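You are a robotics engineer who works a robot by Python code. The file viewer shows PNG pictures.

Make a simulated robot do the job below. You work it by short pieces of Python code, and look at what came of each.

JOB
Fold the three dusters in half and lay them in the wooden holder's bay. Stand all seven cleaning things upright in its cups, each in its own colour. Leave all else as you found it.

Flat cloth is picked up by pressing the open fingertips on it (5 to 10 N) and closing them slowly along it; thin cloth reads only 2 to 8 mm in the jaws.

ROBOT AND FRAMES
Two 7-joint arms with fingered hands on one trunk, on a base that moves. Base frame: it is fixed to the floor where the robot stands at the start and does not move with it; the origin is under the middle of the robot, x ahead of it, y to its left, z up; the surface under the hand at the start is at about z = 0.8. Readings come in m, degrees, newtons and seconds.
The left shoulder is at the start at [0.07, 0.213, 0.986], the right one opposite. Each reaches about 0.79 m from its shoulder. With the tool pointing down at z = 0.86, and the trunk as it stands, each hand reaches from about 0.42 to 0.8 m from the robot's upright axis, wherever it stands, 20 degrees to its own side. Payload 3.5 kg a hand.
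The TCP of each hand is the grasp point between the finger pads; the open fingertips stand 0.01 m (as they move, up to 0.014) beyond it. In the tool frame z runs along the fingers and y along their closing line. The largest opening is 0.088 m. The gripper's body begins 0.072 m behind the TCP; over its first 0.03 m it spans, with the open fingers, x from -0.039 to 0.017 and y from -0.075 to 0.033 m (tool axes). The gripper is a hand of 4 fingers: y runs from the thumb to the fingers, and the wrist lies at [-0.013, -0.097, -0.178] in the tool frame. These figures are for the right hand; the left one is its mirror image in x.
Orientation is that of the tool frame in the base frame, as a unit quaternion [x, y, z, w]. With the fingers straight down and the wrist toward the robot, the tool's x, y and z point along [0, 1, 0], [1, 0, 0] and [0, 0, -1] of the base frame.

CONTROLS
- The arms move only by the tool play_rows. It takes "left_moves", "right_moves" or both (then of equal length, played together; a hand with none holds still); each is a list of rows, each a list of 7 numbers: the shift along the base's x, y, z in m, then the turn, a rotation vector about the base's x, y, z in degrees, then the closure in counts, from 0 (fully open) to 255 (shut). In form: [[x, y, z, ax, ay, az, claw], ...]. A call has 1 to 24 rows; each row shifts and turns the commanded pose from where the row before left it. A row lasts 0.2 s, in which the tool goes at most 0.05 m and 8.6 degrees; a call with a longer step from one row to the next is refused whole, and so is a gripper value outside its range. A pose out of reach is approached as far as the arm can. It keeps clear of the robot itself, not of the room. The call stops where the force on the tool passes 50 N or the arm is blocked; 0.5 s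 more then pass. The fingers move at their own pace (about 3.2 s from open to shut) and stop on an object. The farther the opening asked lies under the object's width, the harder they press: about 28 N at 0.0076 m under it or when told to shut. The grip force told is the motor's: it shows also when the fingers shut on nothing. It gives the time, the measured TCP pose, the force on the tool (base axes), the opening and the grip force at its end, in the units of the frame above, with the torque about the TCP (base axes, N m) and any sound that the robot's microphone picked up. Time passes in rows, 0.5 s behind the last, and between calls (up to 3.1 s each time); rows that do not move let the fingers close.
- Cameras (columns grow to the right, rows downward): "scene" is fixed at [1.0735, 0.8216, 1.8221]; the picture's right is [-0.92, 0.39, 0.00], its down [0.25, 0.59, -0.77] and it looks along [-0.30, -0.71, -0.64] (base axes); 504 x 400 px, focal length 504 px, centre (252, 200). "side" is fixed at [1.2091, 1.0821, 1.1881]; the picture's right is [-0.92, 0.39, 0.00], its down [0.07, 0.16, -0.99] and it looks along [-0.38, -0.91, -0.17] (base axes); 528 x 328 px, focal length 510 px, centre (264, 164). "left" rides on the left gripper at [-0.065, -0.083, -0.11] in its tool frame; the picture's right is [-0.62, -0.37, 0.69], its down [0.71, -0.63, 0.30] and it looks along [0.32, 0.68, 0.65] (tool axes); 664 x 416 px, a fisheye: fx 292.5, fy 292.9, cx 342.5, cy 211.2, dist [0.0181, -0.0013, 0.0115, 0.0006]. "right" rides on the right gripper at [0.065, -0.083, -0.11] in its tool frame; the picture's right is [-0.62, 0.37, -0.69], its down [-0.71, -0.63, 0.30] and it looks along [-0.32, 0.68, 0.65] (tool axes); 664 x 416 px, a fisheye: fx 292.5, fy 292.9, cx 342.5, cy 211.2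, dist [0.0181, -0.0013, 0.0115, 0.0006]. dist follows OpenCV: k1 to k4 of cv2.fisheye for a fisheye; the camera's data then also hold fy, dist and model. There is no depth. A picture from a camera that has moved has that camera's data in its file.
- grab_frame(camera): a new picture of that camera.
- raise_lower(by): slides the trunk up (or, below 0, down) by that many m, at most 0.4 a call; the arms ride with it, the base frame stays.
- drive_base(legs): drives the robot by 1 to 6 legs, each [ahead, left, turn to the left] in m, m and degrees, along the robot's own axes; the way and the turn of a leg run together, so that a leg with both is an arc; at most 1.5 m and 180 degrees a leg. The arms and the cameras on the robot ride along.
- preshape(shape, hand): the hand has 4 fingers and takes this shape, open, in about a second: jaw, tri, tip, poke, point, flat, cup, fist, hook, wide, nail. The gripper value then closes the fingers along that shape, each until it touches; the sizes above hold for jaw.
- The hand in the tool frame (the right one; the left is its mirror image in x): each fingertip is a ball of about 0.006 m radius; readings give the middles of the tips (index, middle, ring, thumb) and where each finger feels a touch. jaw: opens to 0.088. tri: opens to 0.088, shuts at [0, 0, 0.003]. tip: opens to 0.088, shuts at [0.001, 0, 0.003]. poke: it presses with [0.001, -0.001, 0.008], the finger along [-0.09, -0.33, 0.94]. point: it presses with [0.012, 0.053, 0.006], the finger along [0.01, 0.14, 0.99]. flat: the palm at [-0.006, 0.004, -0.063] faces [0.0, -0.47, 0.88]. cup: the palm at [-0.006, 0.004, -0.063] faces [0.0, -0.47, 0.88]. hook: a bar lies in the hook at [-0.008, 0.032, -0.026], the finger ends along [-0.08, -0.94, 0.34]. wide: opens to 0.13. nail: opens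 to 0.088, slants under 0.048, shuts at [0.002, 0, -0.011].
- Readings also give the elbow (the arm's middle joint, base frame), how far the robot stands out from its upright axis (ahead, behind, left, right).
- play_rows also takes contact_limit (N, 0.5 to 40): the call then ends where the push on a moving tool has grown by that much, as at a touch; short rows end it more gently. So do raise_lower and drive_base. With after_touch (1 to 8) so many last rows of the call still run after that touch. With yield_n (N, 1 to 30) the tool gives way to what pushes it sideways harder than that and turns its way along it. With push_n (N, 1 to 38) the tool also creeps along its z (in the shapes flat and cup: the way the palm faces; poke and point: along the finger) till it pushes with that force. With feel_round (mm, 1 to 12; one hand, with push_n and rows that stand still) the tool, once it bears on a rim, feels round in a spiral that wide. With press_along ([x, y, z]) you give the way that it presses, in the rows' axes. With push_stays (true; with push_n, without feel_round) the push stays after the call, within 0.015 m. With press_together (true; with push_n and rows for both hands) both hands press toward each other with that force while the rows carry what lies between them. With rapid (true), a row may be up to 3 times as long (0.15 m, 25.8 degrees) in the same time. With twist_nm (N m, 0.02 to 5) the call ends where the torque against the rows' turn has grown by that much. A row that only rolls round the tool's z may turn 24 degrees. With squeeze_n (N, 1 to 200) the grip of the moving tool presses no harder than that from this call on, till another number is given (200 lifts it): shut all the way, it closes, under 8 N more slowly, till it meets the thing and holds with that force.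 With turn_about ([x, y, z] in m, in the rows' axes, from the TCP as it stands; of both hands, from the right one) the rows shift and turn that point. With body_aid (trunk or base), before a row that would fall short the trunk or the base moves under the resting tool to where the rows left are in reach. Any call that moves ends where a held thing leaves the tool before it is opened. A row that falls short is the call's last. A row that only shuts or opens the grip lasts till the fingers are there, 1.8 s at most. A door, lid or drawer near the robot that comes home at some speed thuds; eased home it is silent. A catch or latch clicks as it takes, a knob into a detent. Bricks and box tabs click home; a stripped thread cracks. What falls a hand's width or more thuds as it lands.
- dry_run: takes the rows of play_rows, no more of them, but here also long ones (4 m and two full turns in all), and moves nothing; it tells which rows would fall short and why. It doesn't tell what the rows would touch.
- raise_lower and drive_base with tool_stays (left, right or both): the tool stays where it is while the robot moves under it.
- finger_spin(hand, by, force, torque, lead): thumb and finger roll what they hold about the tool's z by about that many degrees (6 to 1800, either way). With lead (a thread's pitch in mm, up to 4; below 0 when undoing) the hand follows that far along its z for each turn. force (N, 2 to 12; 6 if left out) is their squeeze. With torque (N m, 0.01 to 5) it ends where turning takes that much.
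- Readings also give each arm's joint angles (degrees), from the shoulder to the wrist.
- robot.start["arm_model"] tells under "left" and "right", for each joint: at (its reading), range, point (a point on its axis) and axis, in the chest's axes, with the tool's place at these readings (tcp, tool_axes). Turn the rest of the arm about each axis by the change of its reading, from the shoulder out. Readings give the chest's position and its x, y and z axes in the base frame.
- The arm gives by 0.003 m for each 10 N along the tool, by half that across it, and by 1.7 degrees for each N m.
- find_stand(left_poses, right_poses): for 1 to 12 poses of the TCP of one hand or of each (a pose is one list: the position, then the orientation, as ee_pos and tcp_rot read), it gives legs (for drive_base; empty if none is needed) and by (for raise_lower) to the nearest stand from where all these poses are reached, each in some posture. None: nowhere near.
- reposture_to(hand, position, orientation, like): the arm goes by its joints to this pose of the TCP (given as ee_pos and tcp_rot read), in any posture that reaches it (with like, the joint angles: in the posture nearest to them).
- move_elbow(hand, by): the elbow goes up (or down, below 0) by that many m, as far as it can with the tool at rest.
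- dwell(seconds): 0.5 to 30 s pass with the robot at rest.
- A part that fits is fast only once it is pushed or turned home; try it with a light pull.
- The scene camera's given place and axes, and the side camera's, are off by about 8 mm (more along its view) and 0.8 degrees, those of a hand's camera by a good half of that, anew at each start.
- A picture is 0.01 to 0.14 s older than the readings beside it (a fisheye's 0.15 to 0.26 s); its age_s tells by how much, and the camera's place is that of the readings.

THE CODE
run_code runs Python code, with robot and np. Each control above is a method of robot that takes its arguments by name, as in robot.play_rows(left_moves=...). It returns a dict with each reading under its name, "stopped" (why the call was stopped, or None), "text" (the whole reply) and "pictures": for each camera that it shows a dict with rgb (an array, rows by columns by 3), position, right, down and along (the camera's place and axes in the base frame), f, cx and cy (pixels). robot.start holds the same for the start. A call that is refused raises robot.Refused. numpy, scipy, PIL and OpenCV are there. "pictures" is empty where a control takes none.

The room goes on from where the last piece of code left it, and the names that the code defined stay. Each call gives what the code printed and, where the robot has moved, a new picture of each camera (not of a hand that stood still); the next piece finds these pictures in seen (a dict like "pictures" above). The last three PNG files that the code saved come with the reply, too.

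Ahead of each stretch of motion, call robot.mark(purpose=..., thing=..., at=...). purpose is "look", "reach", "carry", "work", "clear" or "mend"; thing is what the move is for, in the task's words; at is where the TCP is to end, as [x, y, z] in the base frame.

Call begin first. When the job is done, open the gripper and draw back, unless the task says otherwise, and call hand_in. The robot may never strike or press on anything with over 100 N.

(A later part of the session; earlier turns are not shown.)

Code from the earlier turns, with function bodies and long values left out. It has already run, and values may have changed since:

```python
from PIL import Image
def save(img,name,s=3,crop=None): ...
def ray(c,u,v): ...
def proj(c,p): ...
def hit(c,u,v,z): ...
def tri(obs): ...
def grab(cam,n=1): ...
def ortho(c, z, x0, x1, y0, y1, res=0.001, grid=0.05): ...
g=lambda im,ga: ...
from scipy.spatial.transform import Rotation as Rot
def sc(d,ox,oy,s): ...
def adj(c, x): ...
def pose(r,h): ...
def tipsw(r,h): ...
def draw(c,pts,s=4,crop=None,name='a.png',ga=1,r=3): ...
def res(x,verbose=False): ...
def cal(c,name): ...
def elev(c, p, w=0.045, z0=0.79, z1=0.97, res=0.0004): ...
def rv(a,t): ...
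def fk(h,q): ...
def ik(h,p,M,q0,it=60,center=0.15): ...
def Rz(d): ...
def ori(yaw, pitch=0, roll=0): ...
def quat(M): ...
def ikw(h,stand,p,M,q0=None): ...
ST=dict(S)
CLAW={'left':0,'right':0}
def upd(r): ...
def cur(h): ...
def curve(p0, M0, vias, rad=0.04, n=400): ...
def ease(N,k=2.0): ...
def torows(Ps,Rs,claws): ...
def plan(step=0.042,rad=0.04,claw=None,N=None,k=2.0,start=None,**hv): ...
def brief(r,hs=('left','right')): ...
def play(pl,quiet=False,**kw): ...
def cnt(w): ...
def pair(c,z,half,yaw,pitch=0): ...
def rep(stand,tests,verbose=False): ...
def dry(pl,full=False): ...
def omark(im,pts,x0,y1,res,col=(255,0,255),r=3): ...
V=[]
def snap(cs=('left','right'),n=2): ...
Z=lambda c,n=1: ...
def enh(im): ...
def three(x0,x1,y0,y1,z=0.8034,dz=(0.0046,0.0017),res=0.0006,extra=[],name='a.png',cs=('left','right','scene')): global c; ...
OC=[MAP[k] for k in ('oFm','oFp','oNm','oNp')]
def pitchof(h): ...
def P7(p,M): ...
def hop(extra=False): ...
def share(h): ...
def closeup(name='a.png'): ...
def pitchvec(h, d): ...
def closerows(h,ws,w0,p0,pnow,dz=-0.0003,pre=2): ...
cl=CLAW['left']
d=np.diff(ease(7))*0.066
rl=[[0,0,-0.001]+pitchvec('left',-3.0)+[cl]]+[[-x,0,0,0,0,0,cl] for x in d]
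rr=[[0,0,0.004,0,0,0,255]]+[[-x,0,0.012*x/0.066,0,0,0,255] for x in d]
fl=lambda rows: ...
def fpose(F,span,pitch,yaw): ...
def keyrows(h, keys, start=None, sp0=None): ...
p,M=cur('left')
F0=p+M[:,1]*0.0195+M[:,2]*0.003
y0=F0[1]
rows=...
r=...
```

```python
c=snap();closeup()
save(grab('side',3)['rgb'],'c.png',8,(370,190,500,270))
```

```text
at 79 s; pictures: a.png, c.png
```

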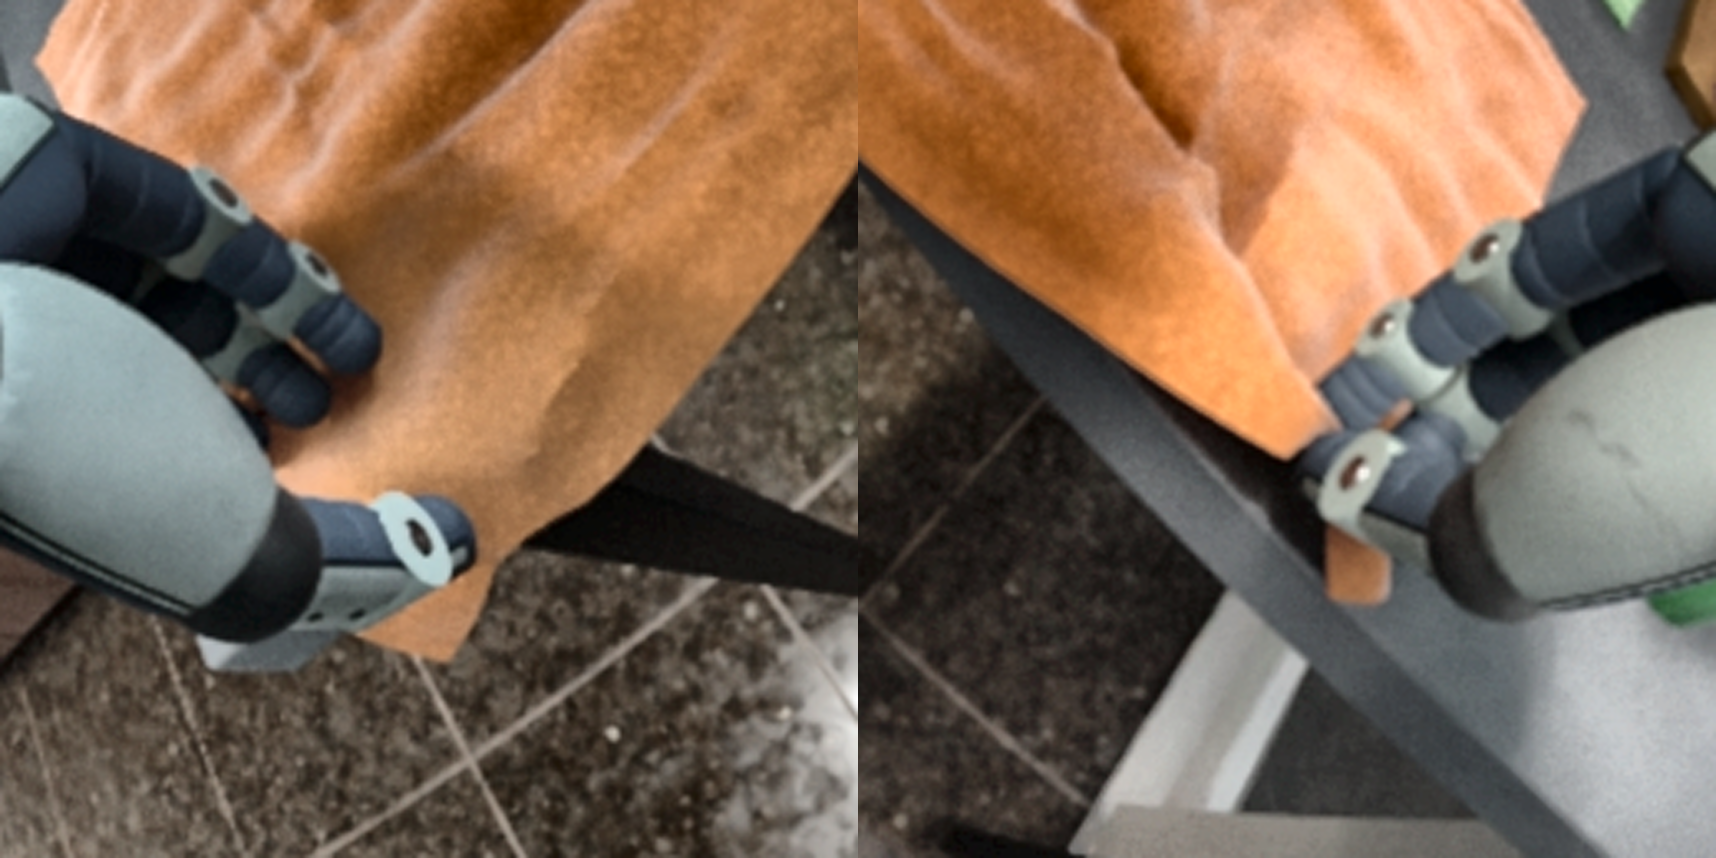

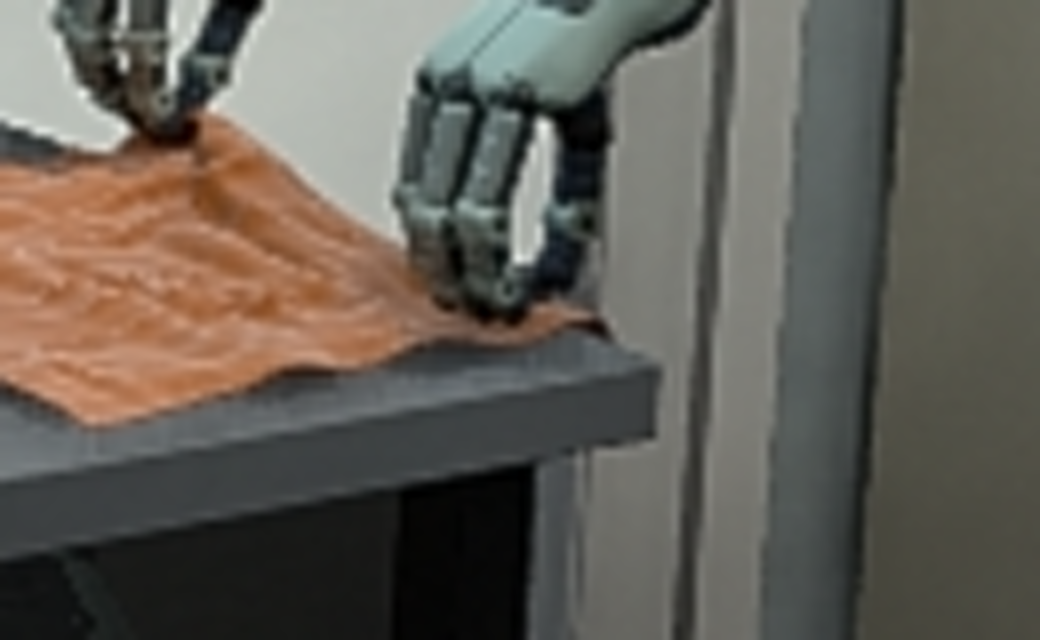

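```python
def scoop(pit,yw,close=False):
    s3=0.050
    keys=[(1,[F0[0]-0.008,y0,F0[2]],0.039,-3,3),(6,[0.304,y0,0.8165],0.068,8,yw),(5,[0.304,y0,0.816],0.066,pit-2,yw),(3,[0.309,y0,0.816],s3,pit,yw)]
    if close: keys+=[(7,[0.283,y0,0.815],0.012,pit,yw)]
    rows=keyrows('left',keys,sp0=0.039);rows[0][6]=CLAW['left'];return rows
for pit,yw in [(40,-6),(40,-12),(36,3),(36,-4),(32,3)]:
    print(pit,yw,end=' ');dry({'left_moves':scoop(pit,yw,True)})
```

```text
40 -6 every row is in reach
40 -12 every row is in reach
36 3 left hand would fall short: row 11, 12 (row 11: joint 2, 5 at its end (1 is at the shoulder); short by 0.003 m and 5.0 degrees; another posture of the arm reaches the last pose; with body_aid the robot looks for a place from which the rows are in reach)
36 -4 left hand would fall short: row 11, 12, 19 (row 11: joint 2, 5 at its end (1 is at the shoulder); short by 0.003 m and 6.0 degrees; another posture of the arm reaches the last pose; with body_aid the robot looks for a place from which the rows are in reach)
32 3 left hand would fall short: row 11, 12 (row 11: joint 2, 5 at its end (1 is at the shoulder); short by 0.003 m and 4.0 degrees; another posture of the arm reaches the last pose; with body_aid the robot looks for a place from which the rows are in reach)
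at 79 s; pictures: scene, side
```

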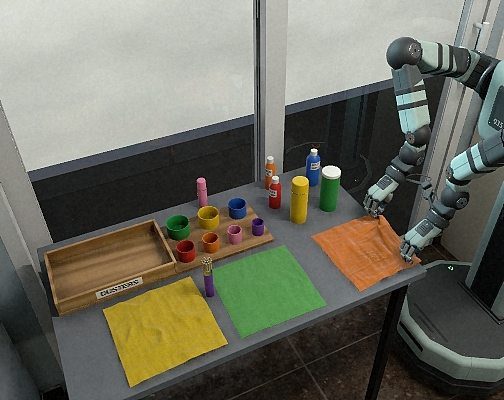

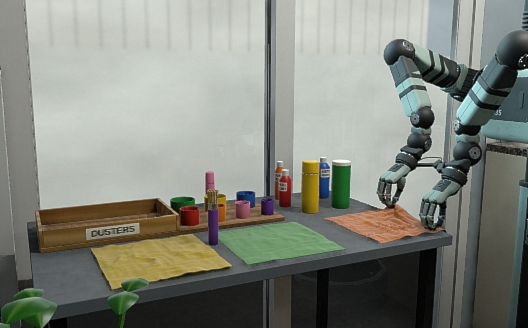

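```python
robot.mark(purpose='reach',thing='overhanging edge of the orange duster',at=[0.288,0.089,0.803])
rows=scoop(40,-7)
r=play({'left_moves':rows});print(tipsw(r,'left'),pitchof('left'))
```

```text
t 82.6 stopped None base [-0.1683, -0.0003, -0.1] chest z 1.1579
left [0.2862, 0.0907, 0.7994] F [-1.0, 0.0, -0.7] T [-0.06, -0.13, 0.0] w 0.0384 gf 0.0 q [77.5, 15.8, 47.2, 113.8, 66.4, 105.5, 14.9]
  left joints allow a turn about the tool's z of : [50.0, -70.0]
[[0.306  0.0834 0.812 ]
 [0.3089 0.097  0.8135]
 [0.3086 0.1108 0.8159]
 [0.2675 0.0907 0.7808]] (np.float64(39.430446015523785), np.float64(-0.3367106600091818))
at 83 s; pictures: scene, left, side
```

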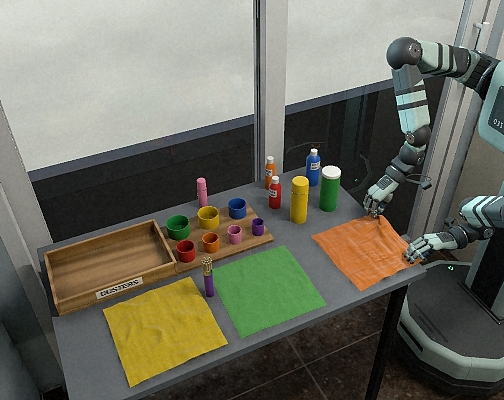

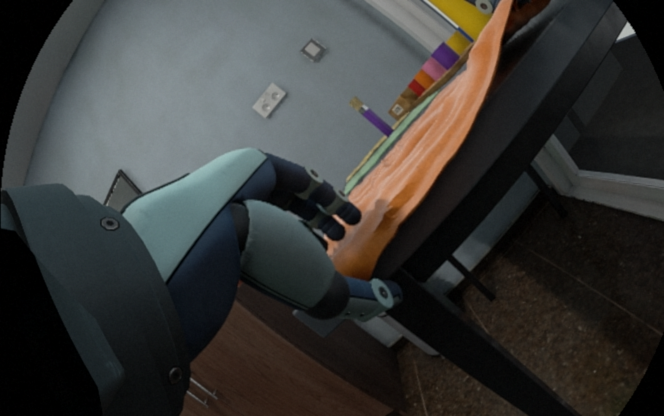

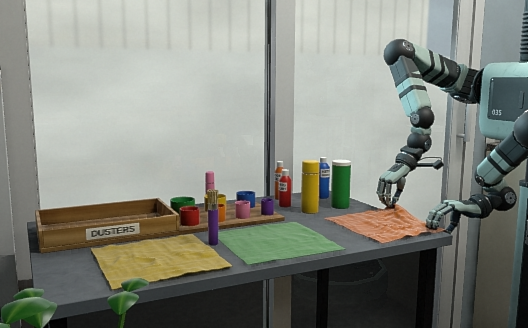

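```python
c=snap();closeup()
save(grab('side',3)['rgb'],'c.png',8,(370,190,500,270))
```

```text
at 83 s; pictures: a.png, c.png
```

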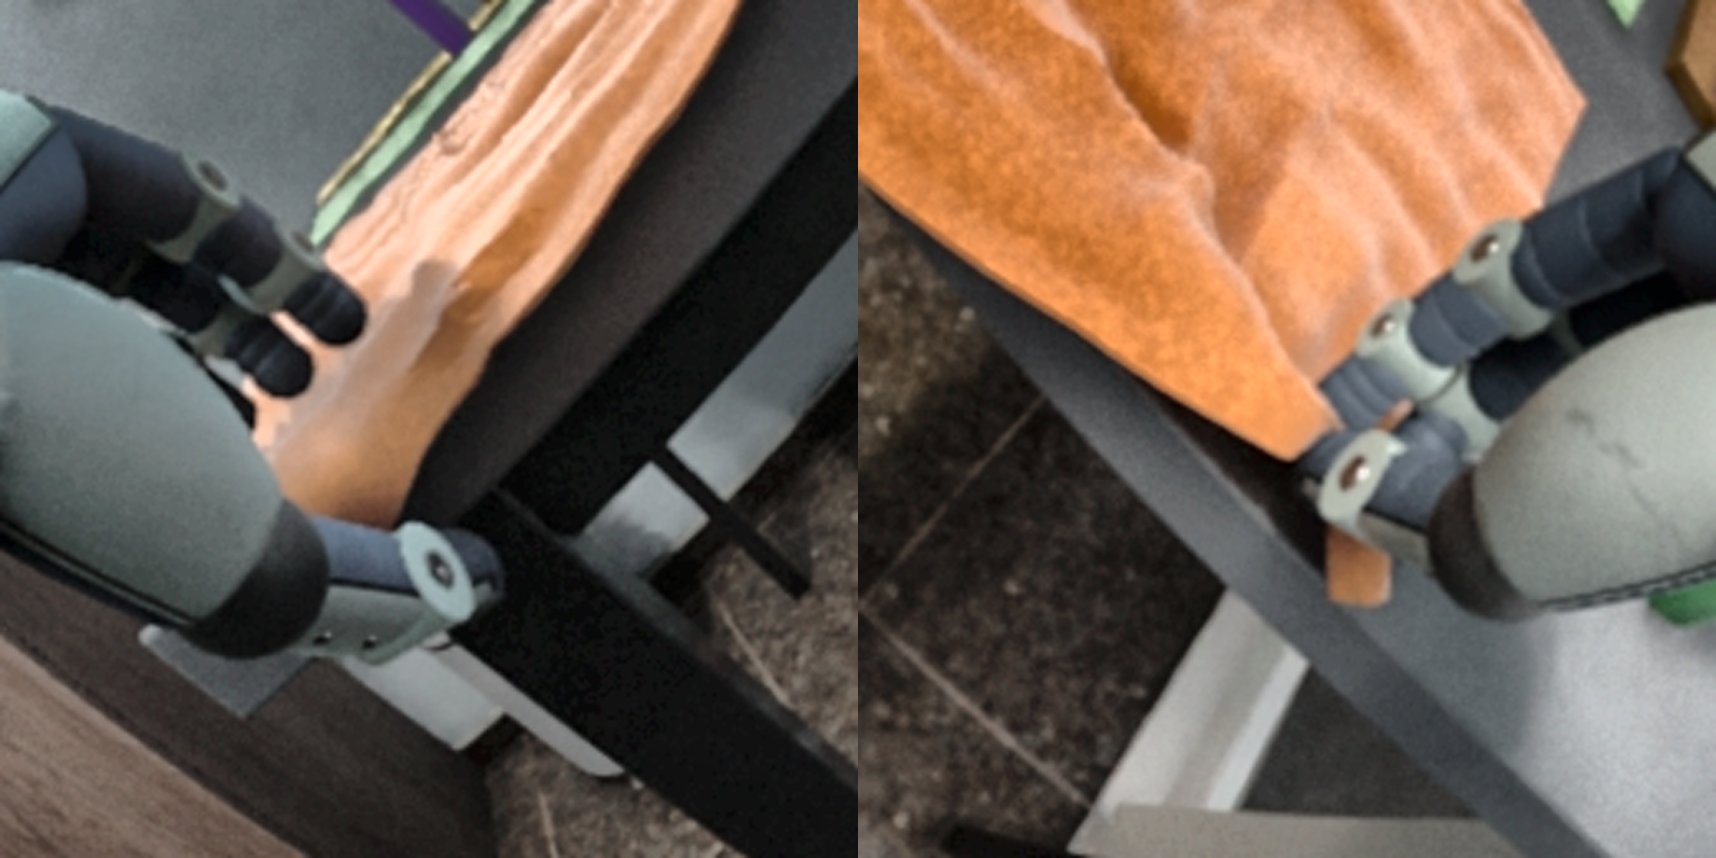

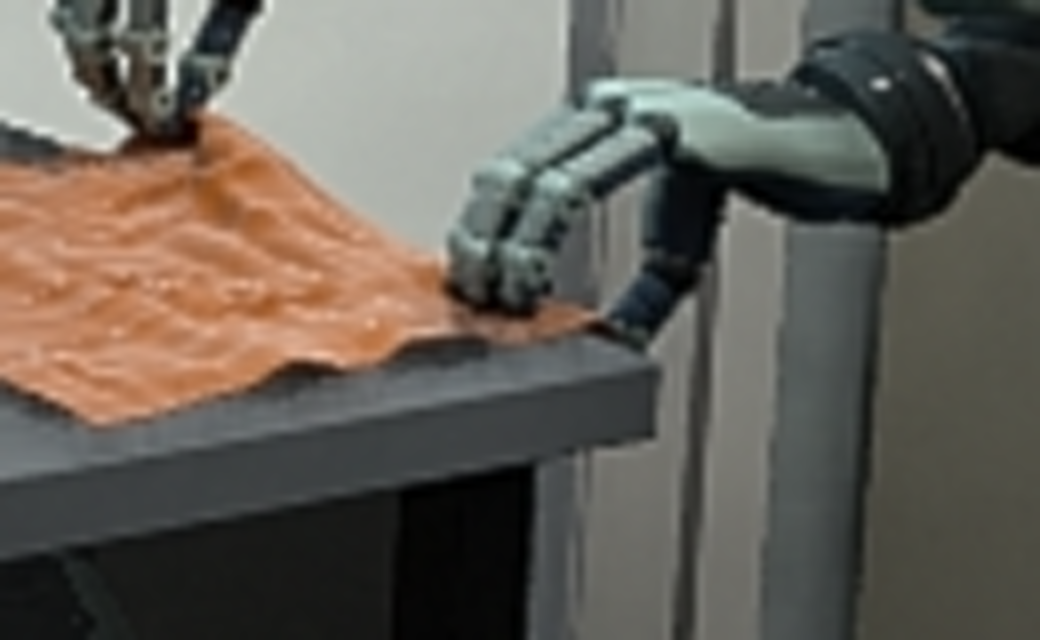

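```python
c=snap(('left','right','scene'),3)
tp=list(tipsw(ST,'left'))
edge=[[0.2875+0.052*(0.151-y)-0.002,y,0.8046] for y in np.arange(-0.02,0.15,0.01)]
draw(c['right'],tp+edge,6,(20,0,220,150),'a.png',0.8)
draw(c['left'],tp+edge,6,(300,150,480,340),'b.png',0.6)
draw(c['scene'],tp,12,(385,225,445,285),'c.png',0.8)
```

```text
at 83 s; pictures: a.png, b.png, c.png
```

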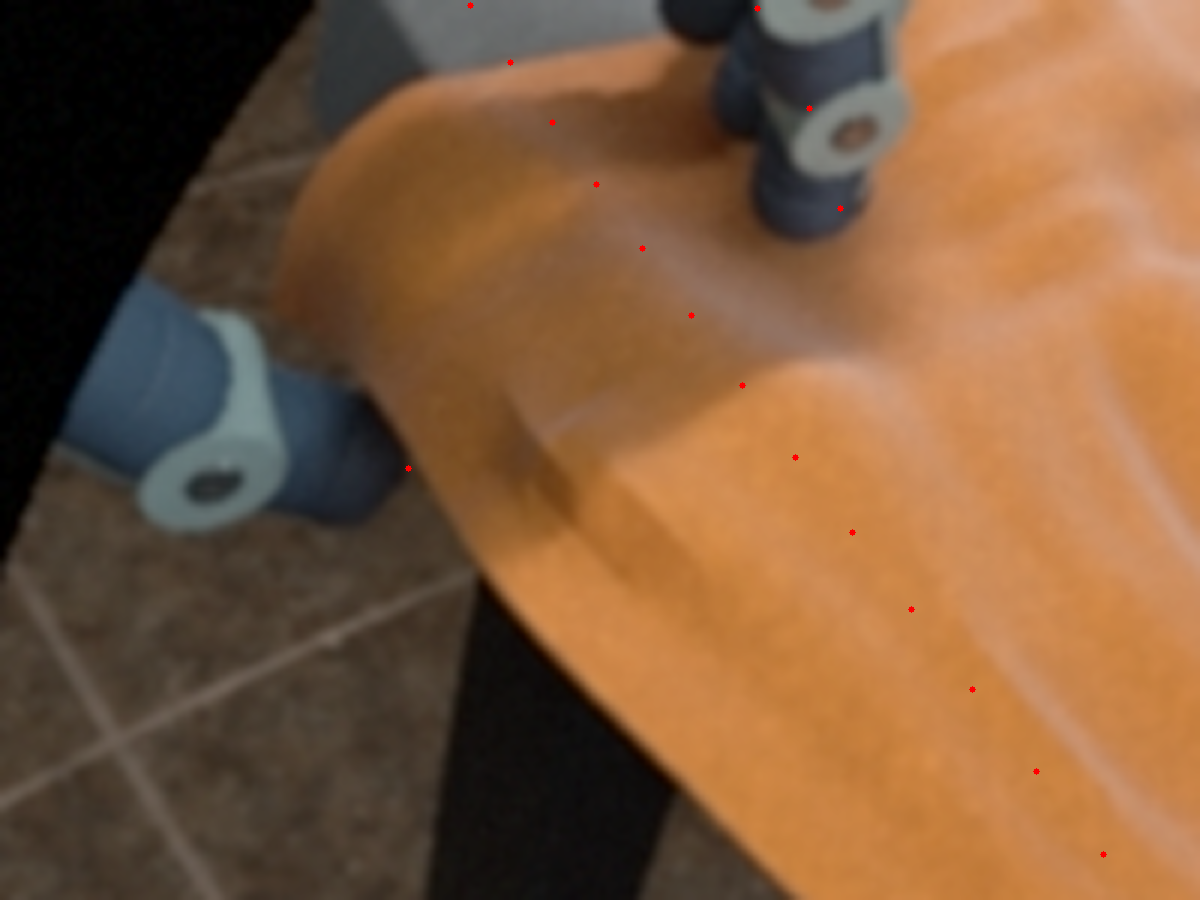

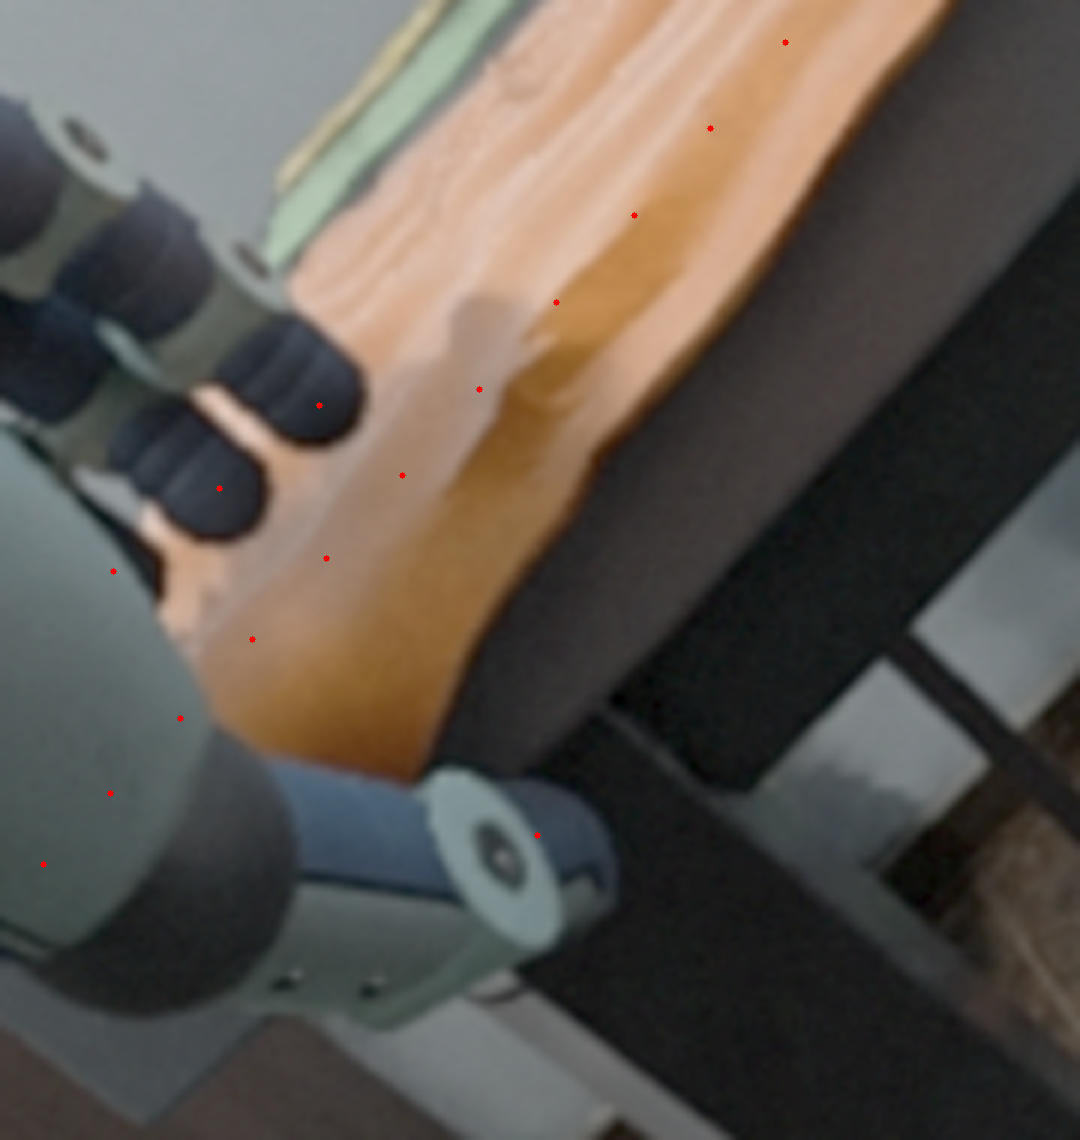

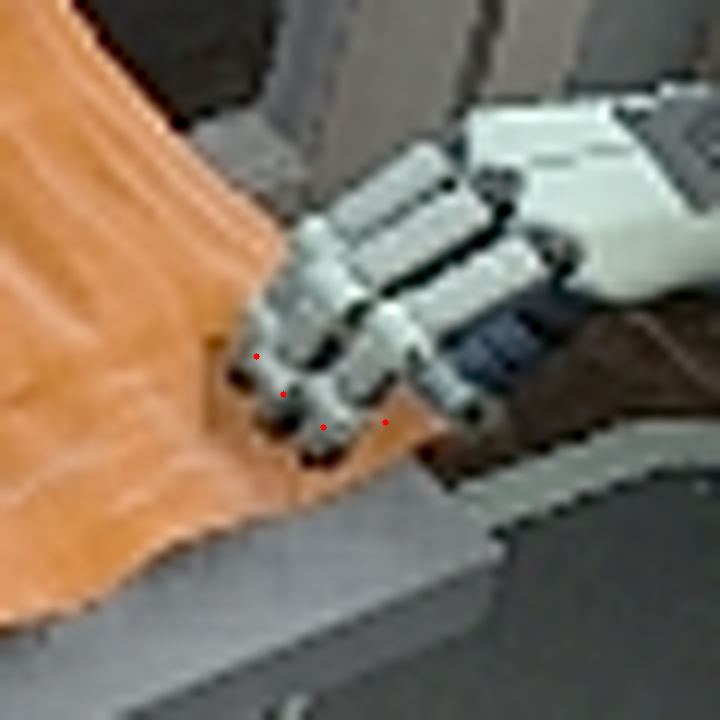

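```python
robot.mark(purpose='work',thing='pinch the orange duster edge',at=[0.281,0.089,0.812])
p,M=cur('left');F1=p+M[:,1]*0.025+M[:,2]*0.003
rows=keyrows('left',[(2,[F1[0]+0.0105,F1[1],0.8145],0.050,40,-7),(8,[0.288,F1[1]+0.002,0.8155],0.012,40,-7)],sp0=0.050)+Z(255,2)
r=dry({'left_moves':rows})
if 'every row' in r['text']:
    r=play({'left_moves':rows},squeeze_n=14);print(tipsw(r,'left'),r['left_fingertips'])
```

```text
every row is in reach
t 85.5 stopped None base [-0.1683, -0.0003, -0.1] chest z 1.1578
left [0.2811, 0.0917, 0.8144] F [-0.7, -0.4, -0.4] T [-0.04, -0.11, 0.02] w 0.0 gf 0.1 q [77.9, 18.6, 49.4, 117.7, 65.5, 107.2, 10.1]
  left_mean force : [-0.77, -0.16, -0.5]
  right_mean force : [0.16, -0.21, 0.09]
  left joints allow a turn about the tool's z of : [50.0, -50.0]
[[0.2875 0.0854 0.8152]
 [0.2894 0.101  0.8142]
 [0.2833 0.1139 0.8134]
 [0.2787 0.092  0.8073]] [[-0.0054, 0.006, 0.0039], [0.0103, 0.0052, 0.0048], [0.0223, -0.0012, 0.0005], [-0.0001, -0.0064, 0.0039]]
at 86 s; pictures: scene, left, side
```

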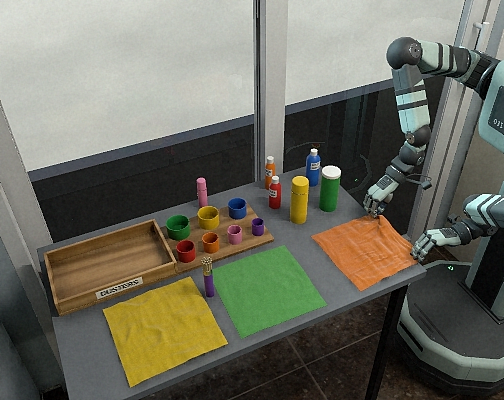

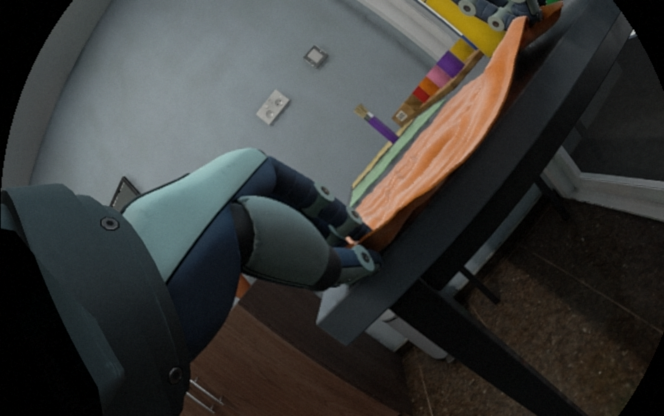

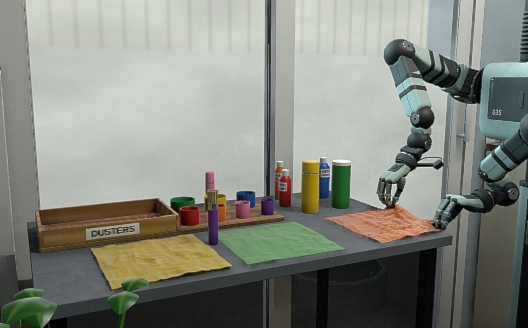

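```python
c=snap();closeup()
save(c['right']['rgb'],'b.png',6,(20,0,220,150))
```

```text
at 86 s; pictures: a.png, b.png
```

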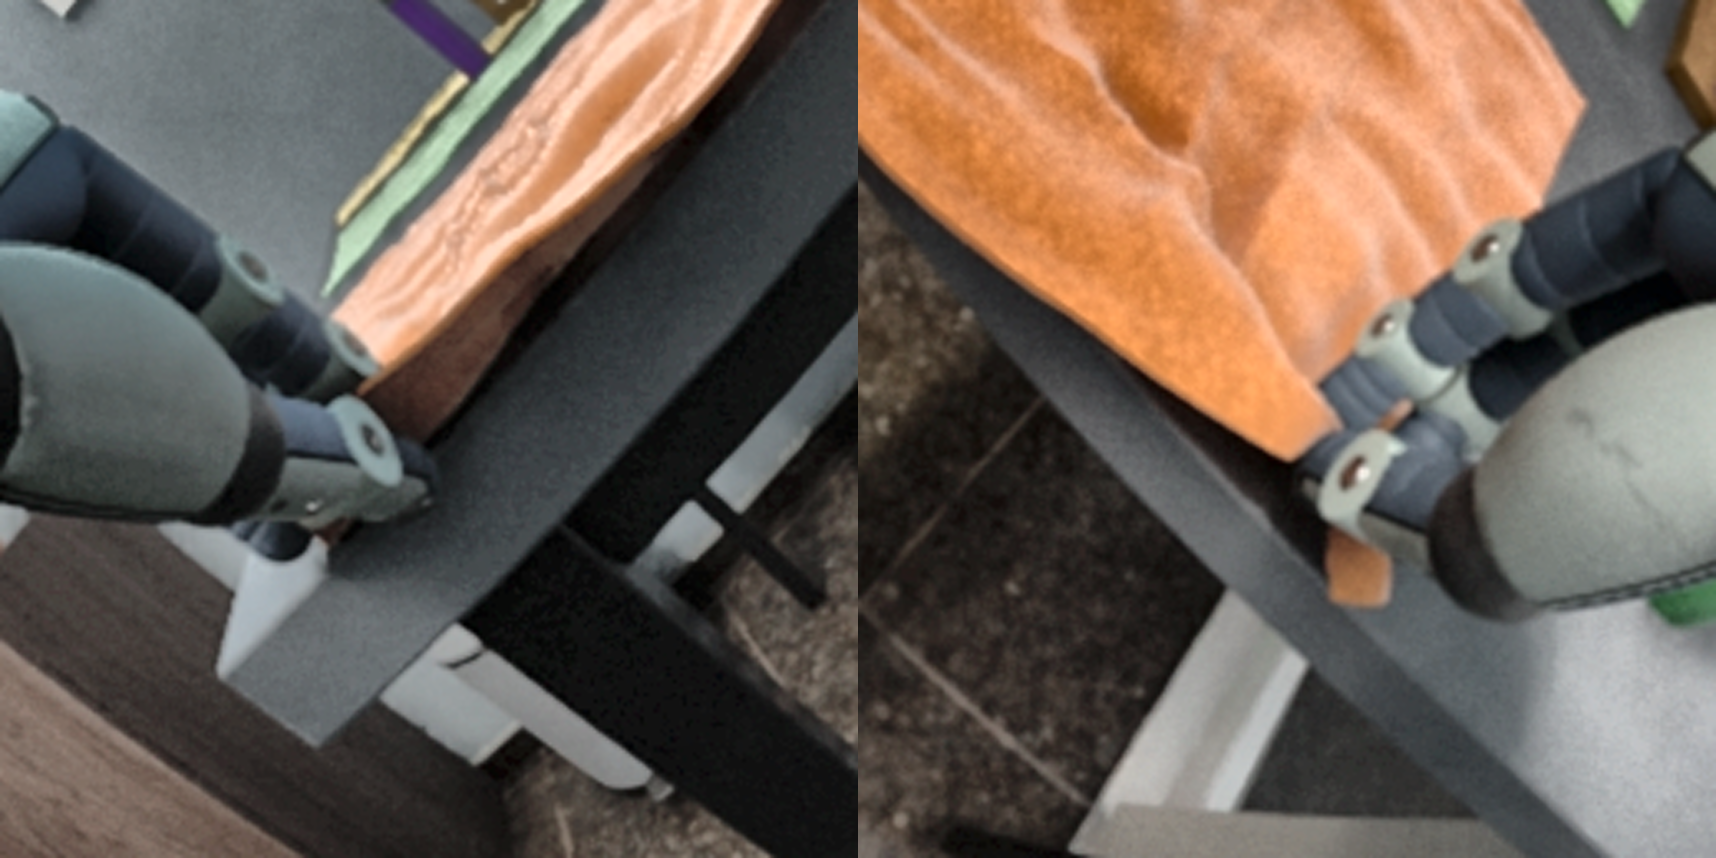

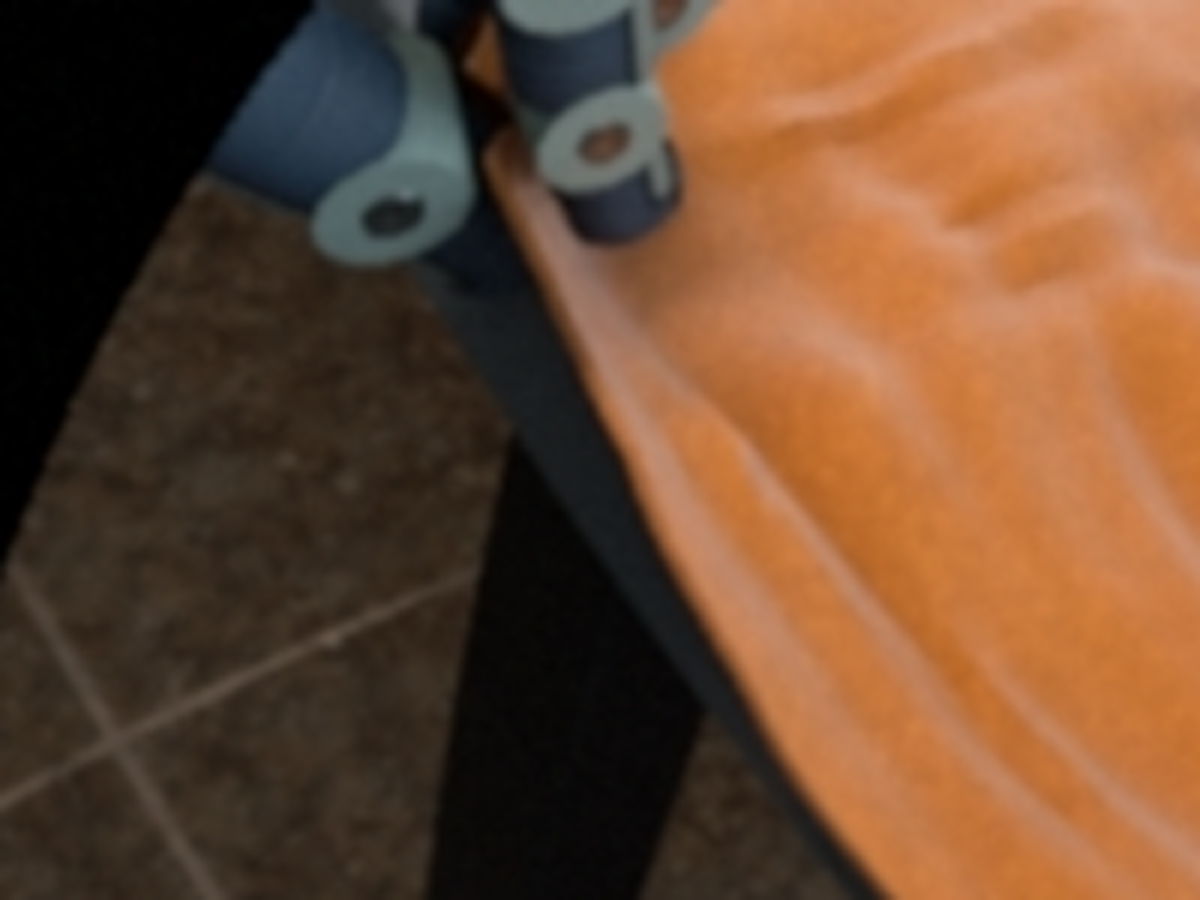

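```python
robot.mark(purpose='carry',thing='orange duster',at=[0.40,0.005,1.07])
CLAW['left']=255;CLAW['right']=255
a,b=cur('left')[0],cur('right')[0]
pl=plan(left=[(a+[0.002,0,0.02],None),([0.297,0.094,0.875],ori(-5,35))],right=[([0.305,-0.082,0.875],ori(7,12))],step=0.02)
r=dry(pl)
if 'every row' in r['text']: r=play(pl);print(r['left_fingertips'])
```

```text
every row is in reach
t 87.7 stopped None base [-0.1683, -0.0003, -0.1] chest z 1.1582
left [0.2978, 0.0938, 0.8749] F [-0.6, -0.2, -0.6] T [-0.05, -0.1, 0.0] w 0.0 gf 14.1 q [81.7, 30.2, 65.9, 128.1, 63.3, 95.1, -7.6]
right [0.3051, -0.0822, 0.8747] F [-0.3, -0.2, -0.1] T [0.03, -0.03, -0.01] w 0.0056 gf 13.5 q [120.3, 5.2, 35.5, 125.3, 41.8, 47.5, 12.0]
  left joints allow a turn about the tool's z of : [10.0, -40.0]
  right joints allow a turn about the tool's z of : [220.0, 0.0]
[[-0.0037, 0.0049, 0.0034], [0.0108, 0.0028, 0.0059], [0.0224, -0.0017, 0.0005], [0.0006, -0.0057, 0.0046]]
at 88 s; pictures: scene, right, left, side
```

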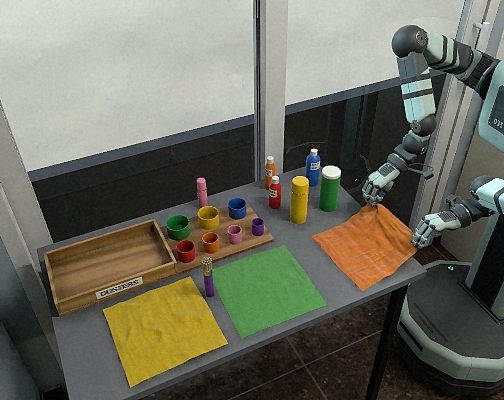

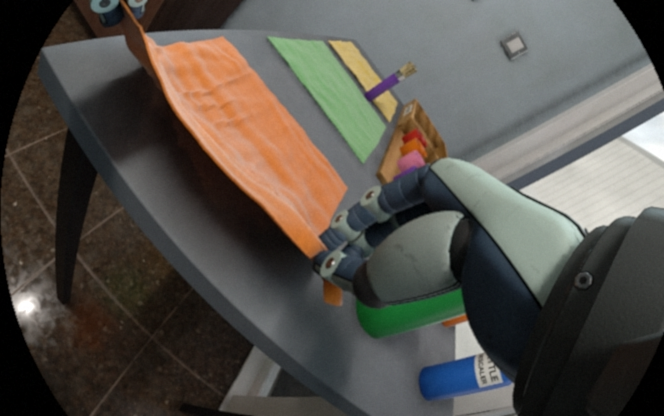

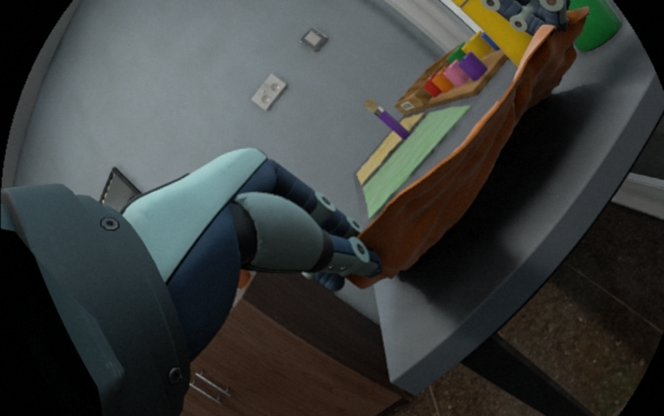

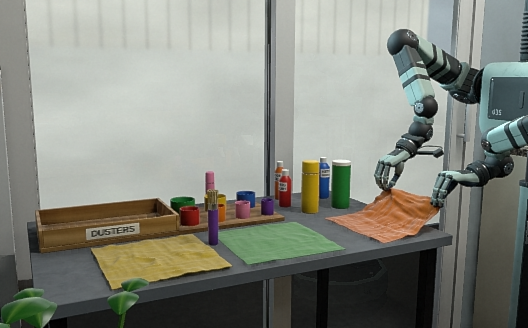

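```python
c=snap()
cl_=cal(V[-2][1]['left'],'left')
save(g(cl_['rgb'],0.55),'a.png',5,(230,230,530,416))
save(g(c['left']['rgb'],0.55),'b.png',5,(130,150,530,416))
Image.fromarray(np.hstack([g(ortho(q,0.0,0.2,1.7,-0.1,1.3,res=0.002,grid=0.1),0.55) for q in (cl_,c['left'])])).save('c.png')
print(cl_['position'],c['left']['position'])
```

```text
[0.1356 0.0524 0.8455] [0.1573 0.049  0.9188]
at 88 s; pictures: a.png, b.png, c.png
```

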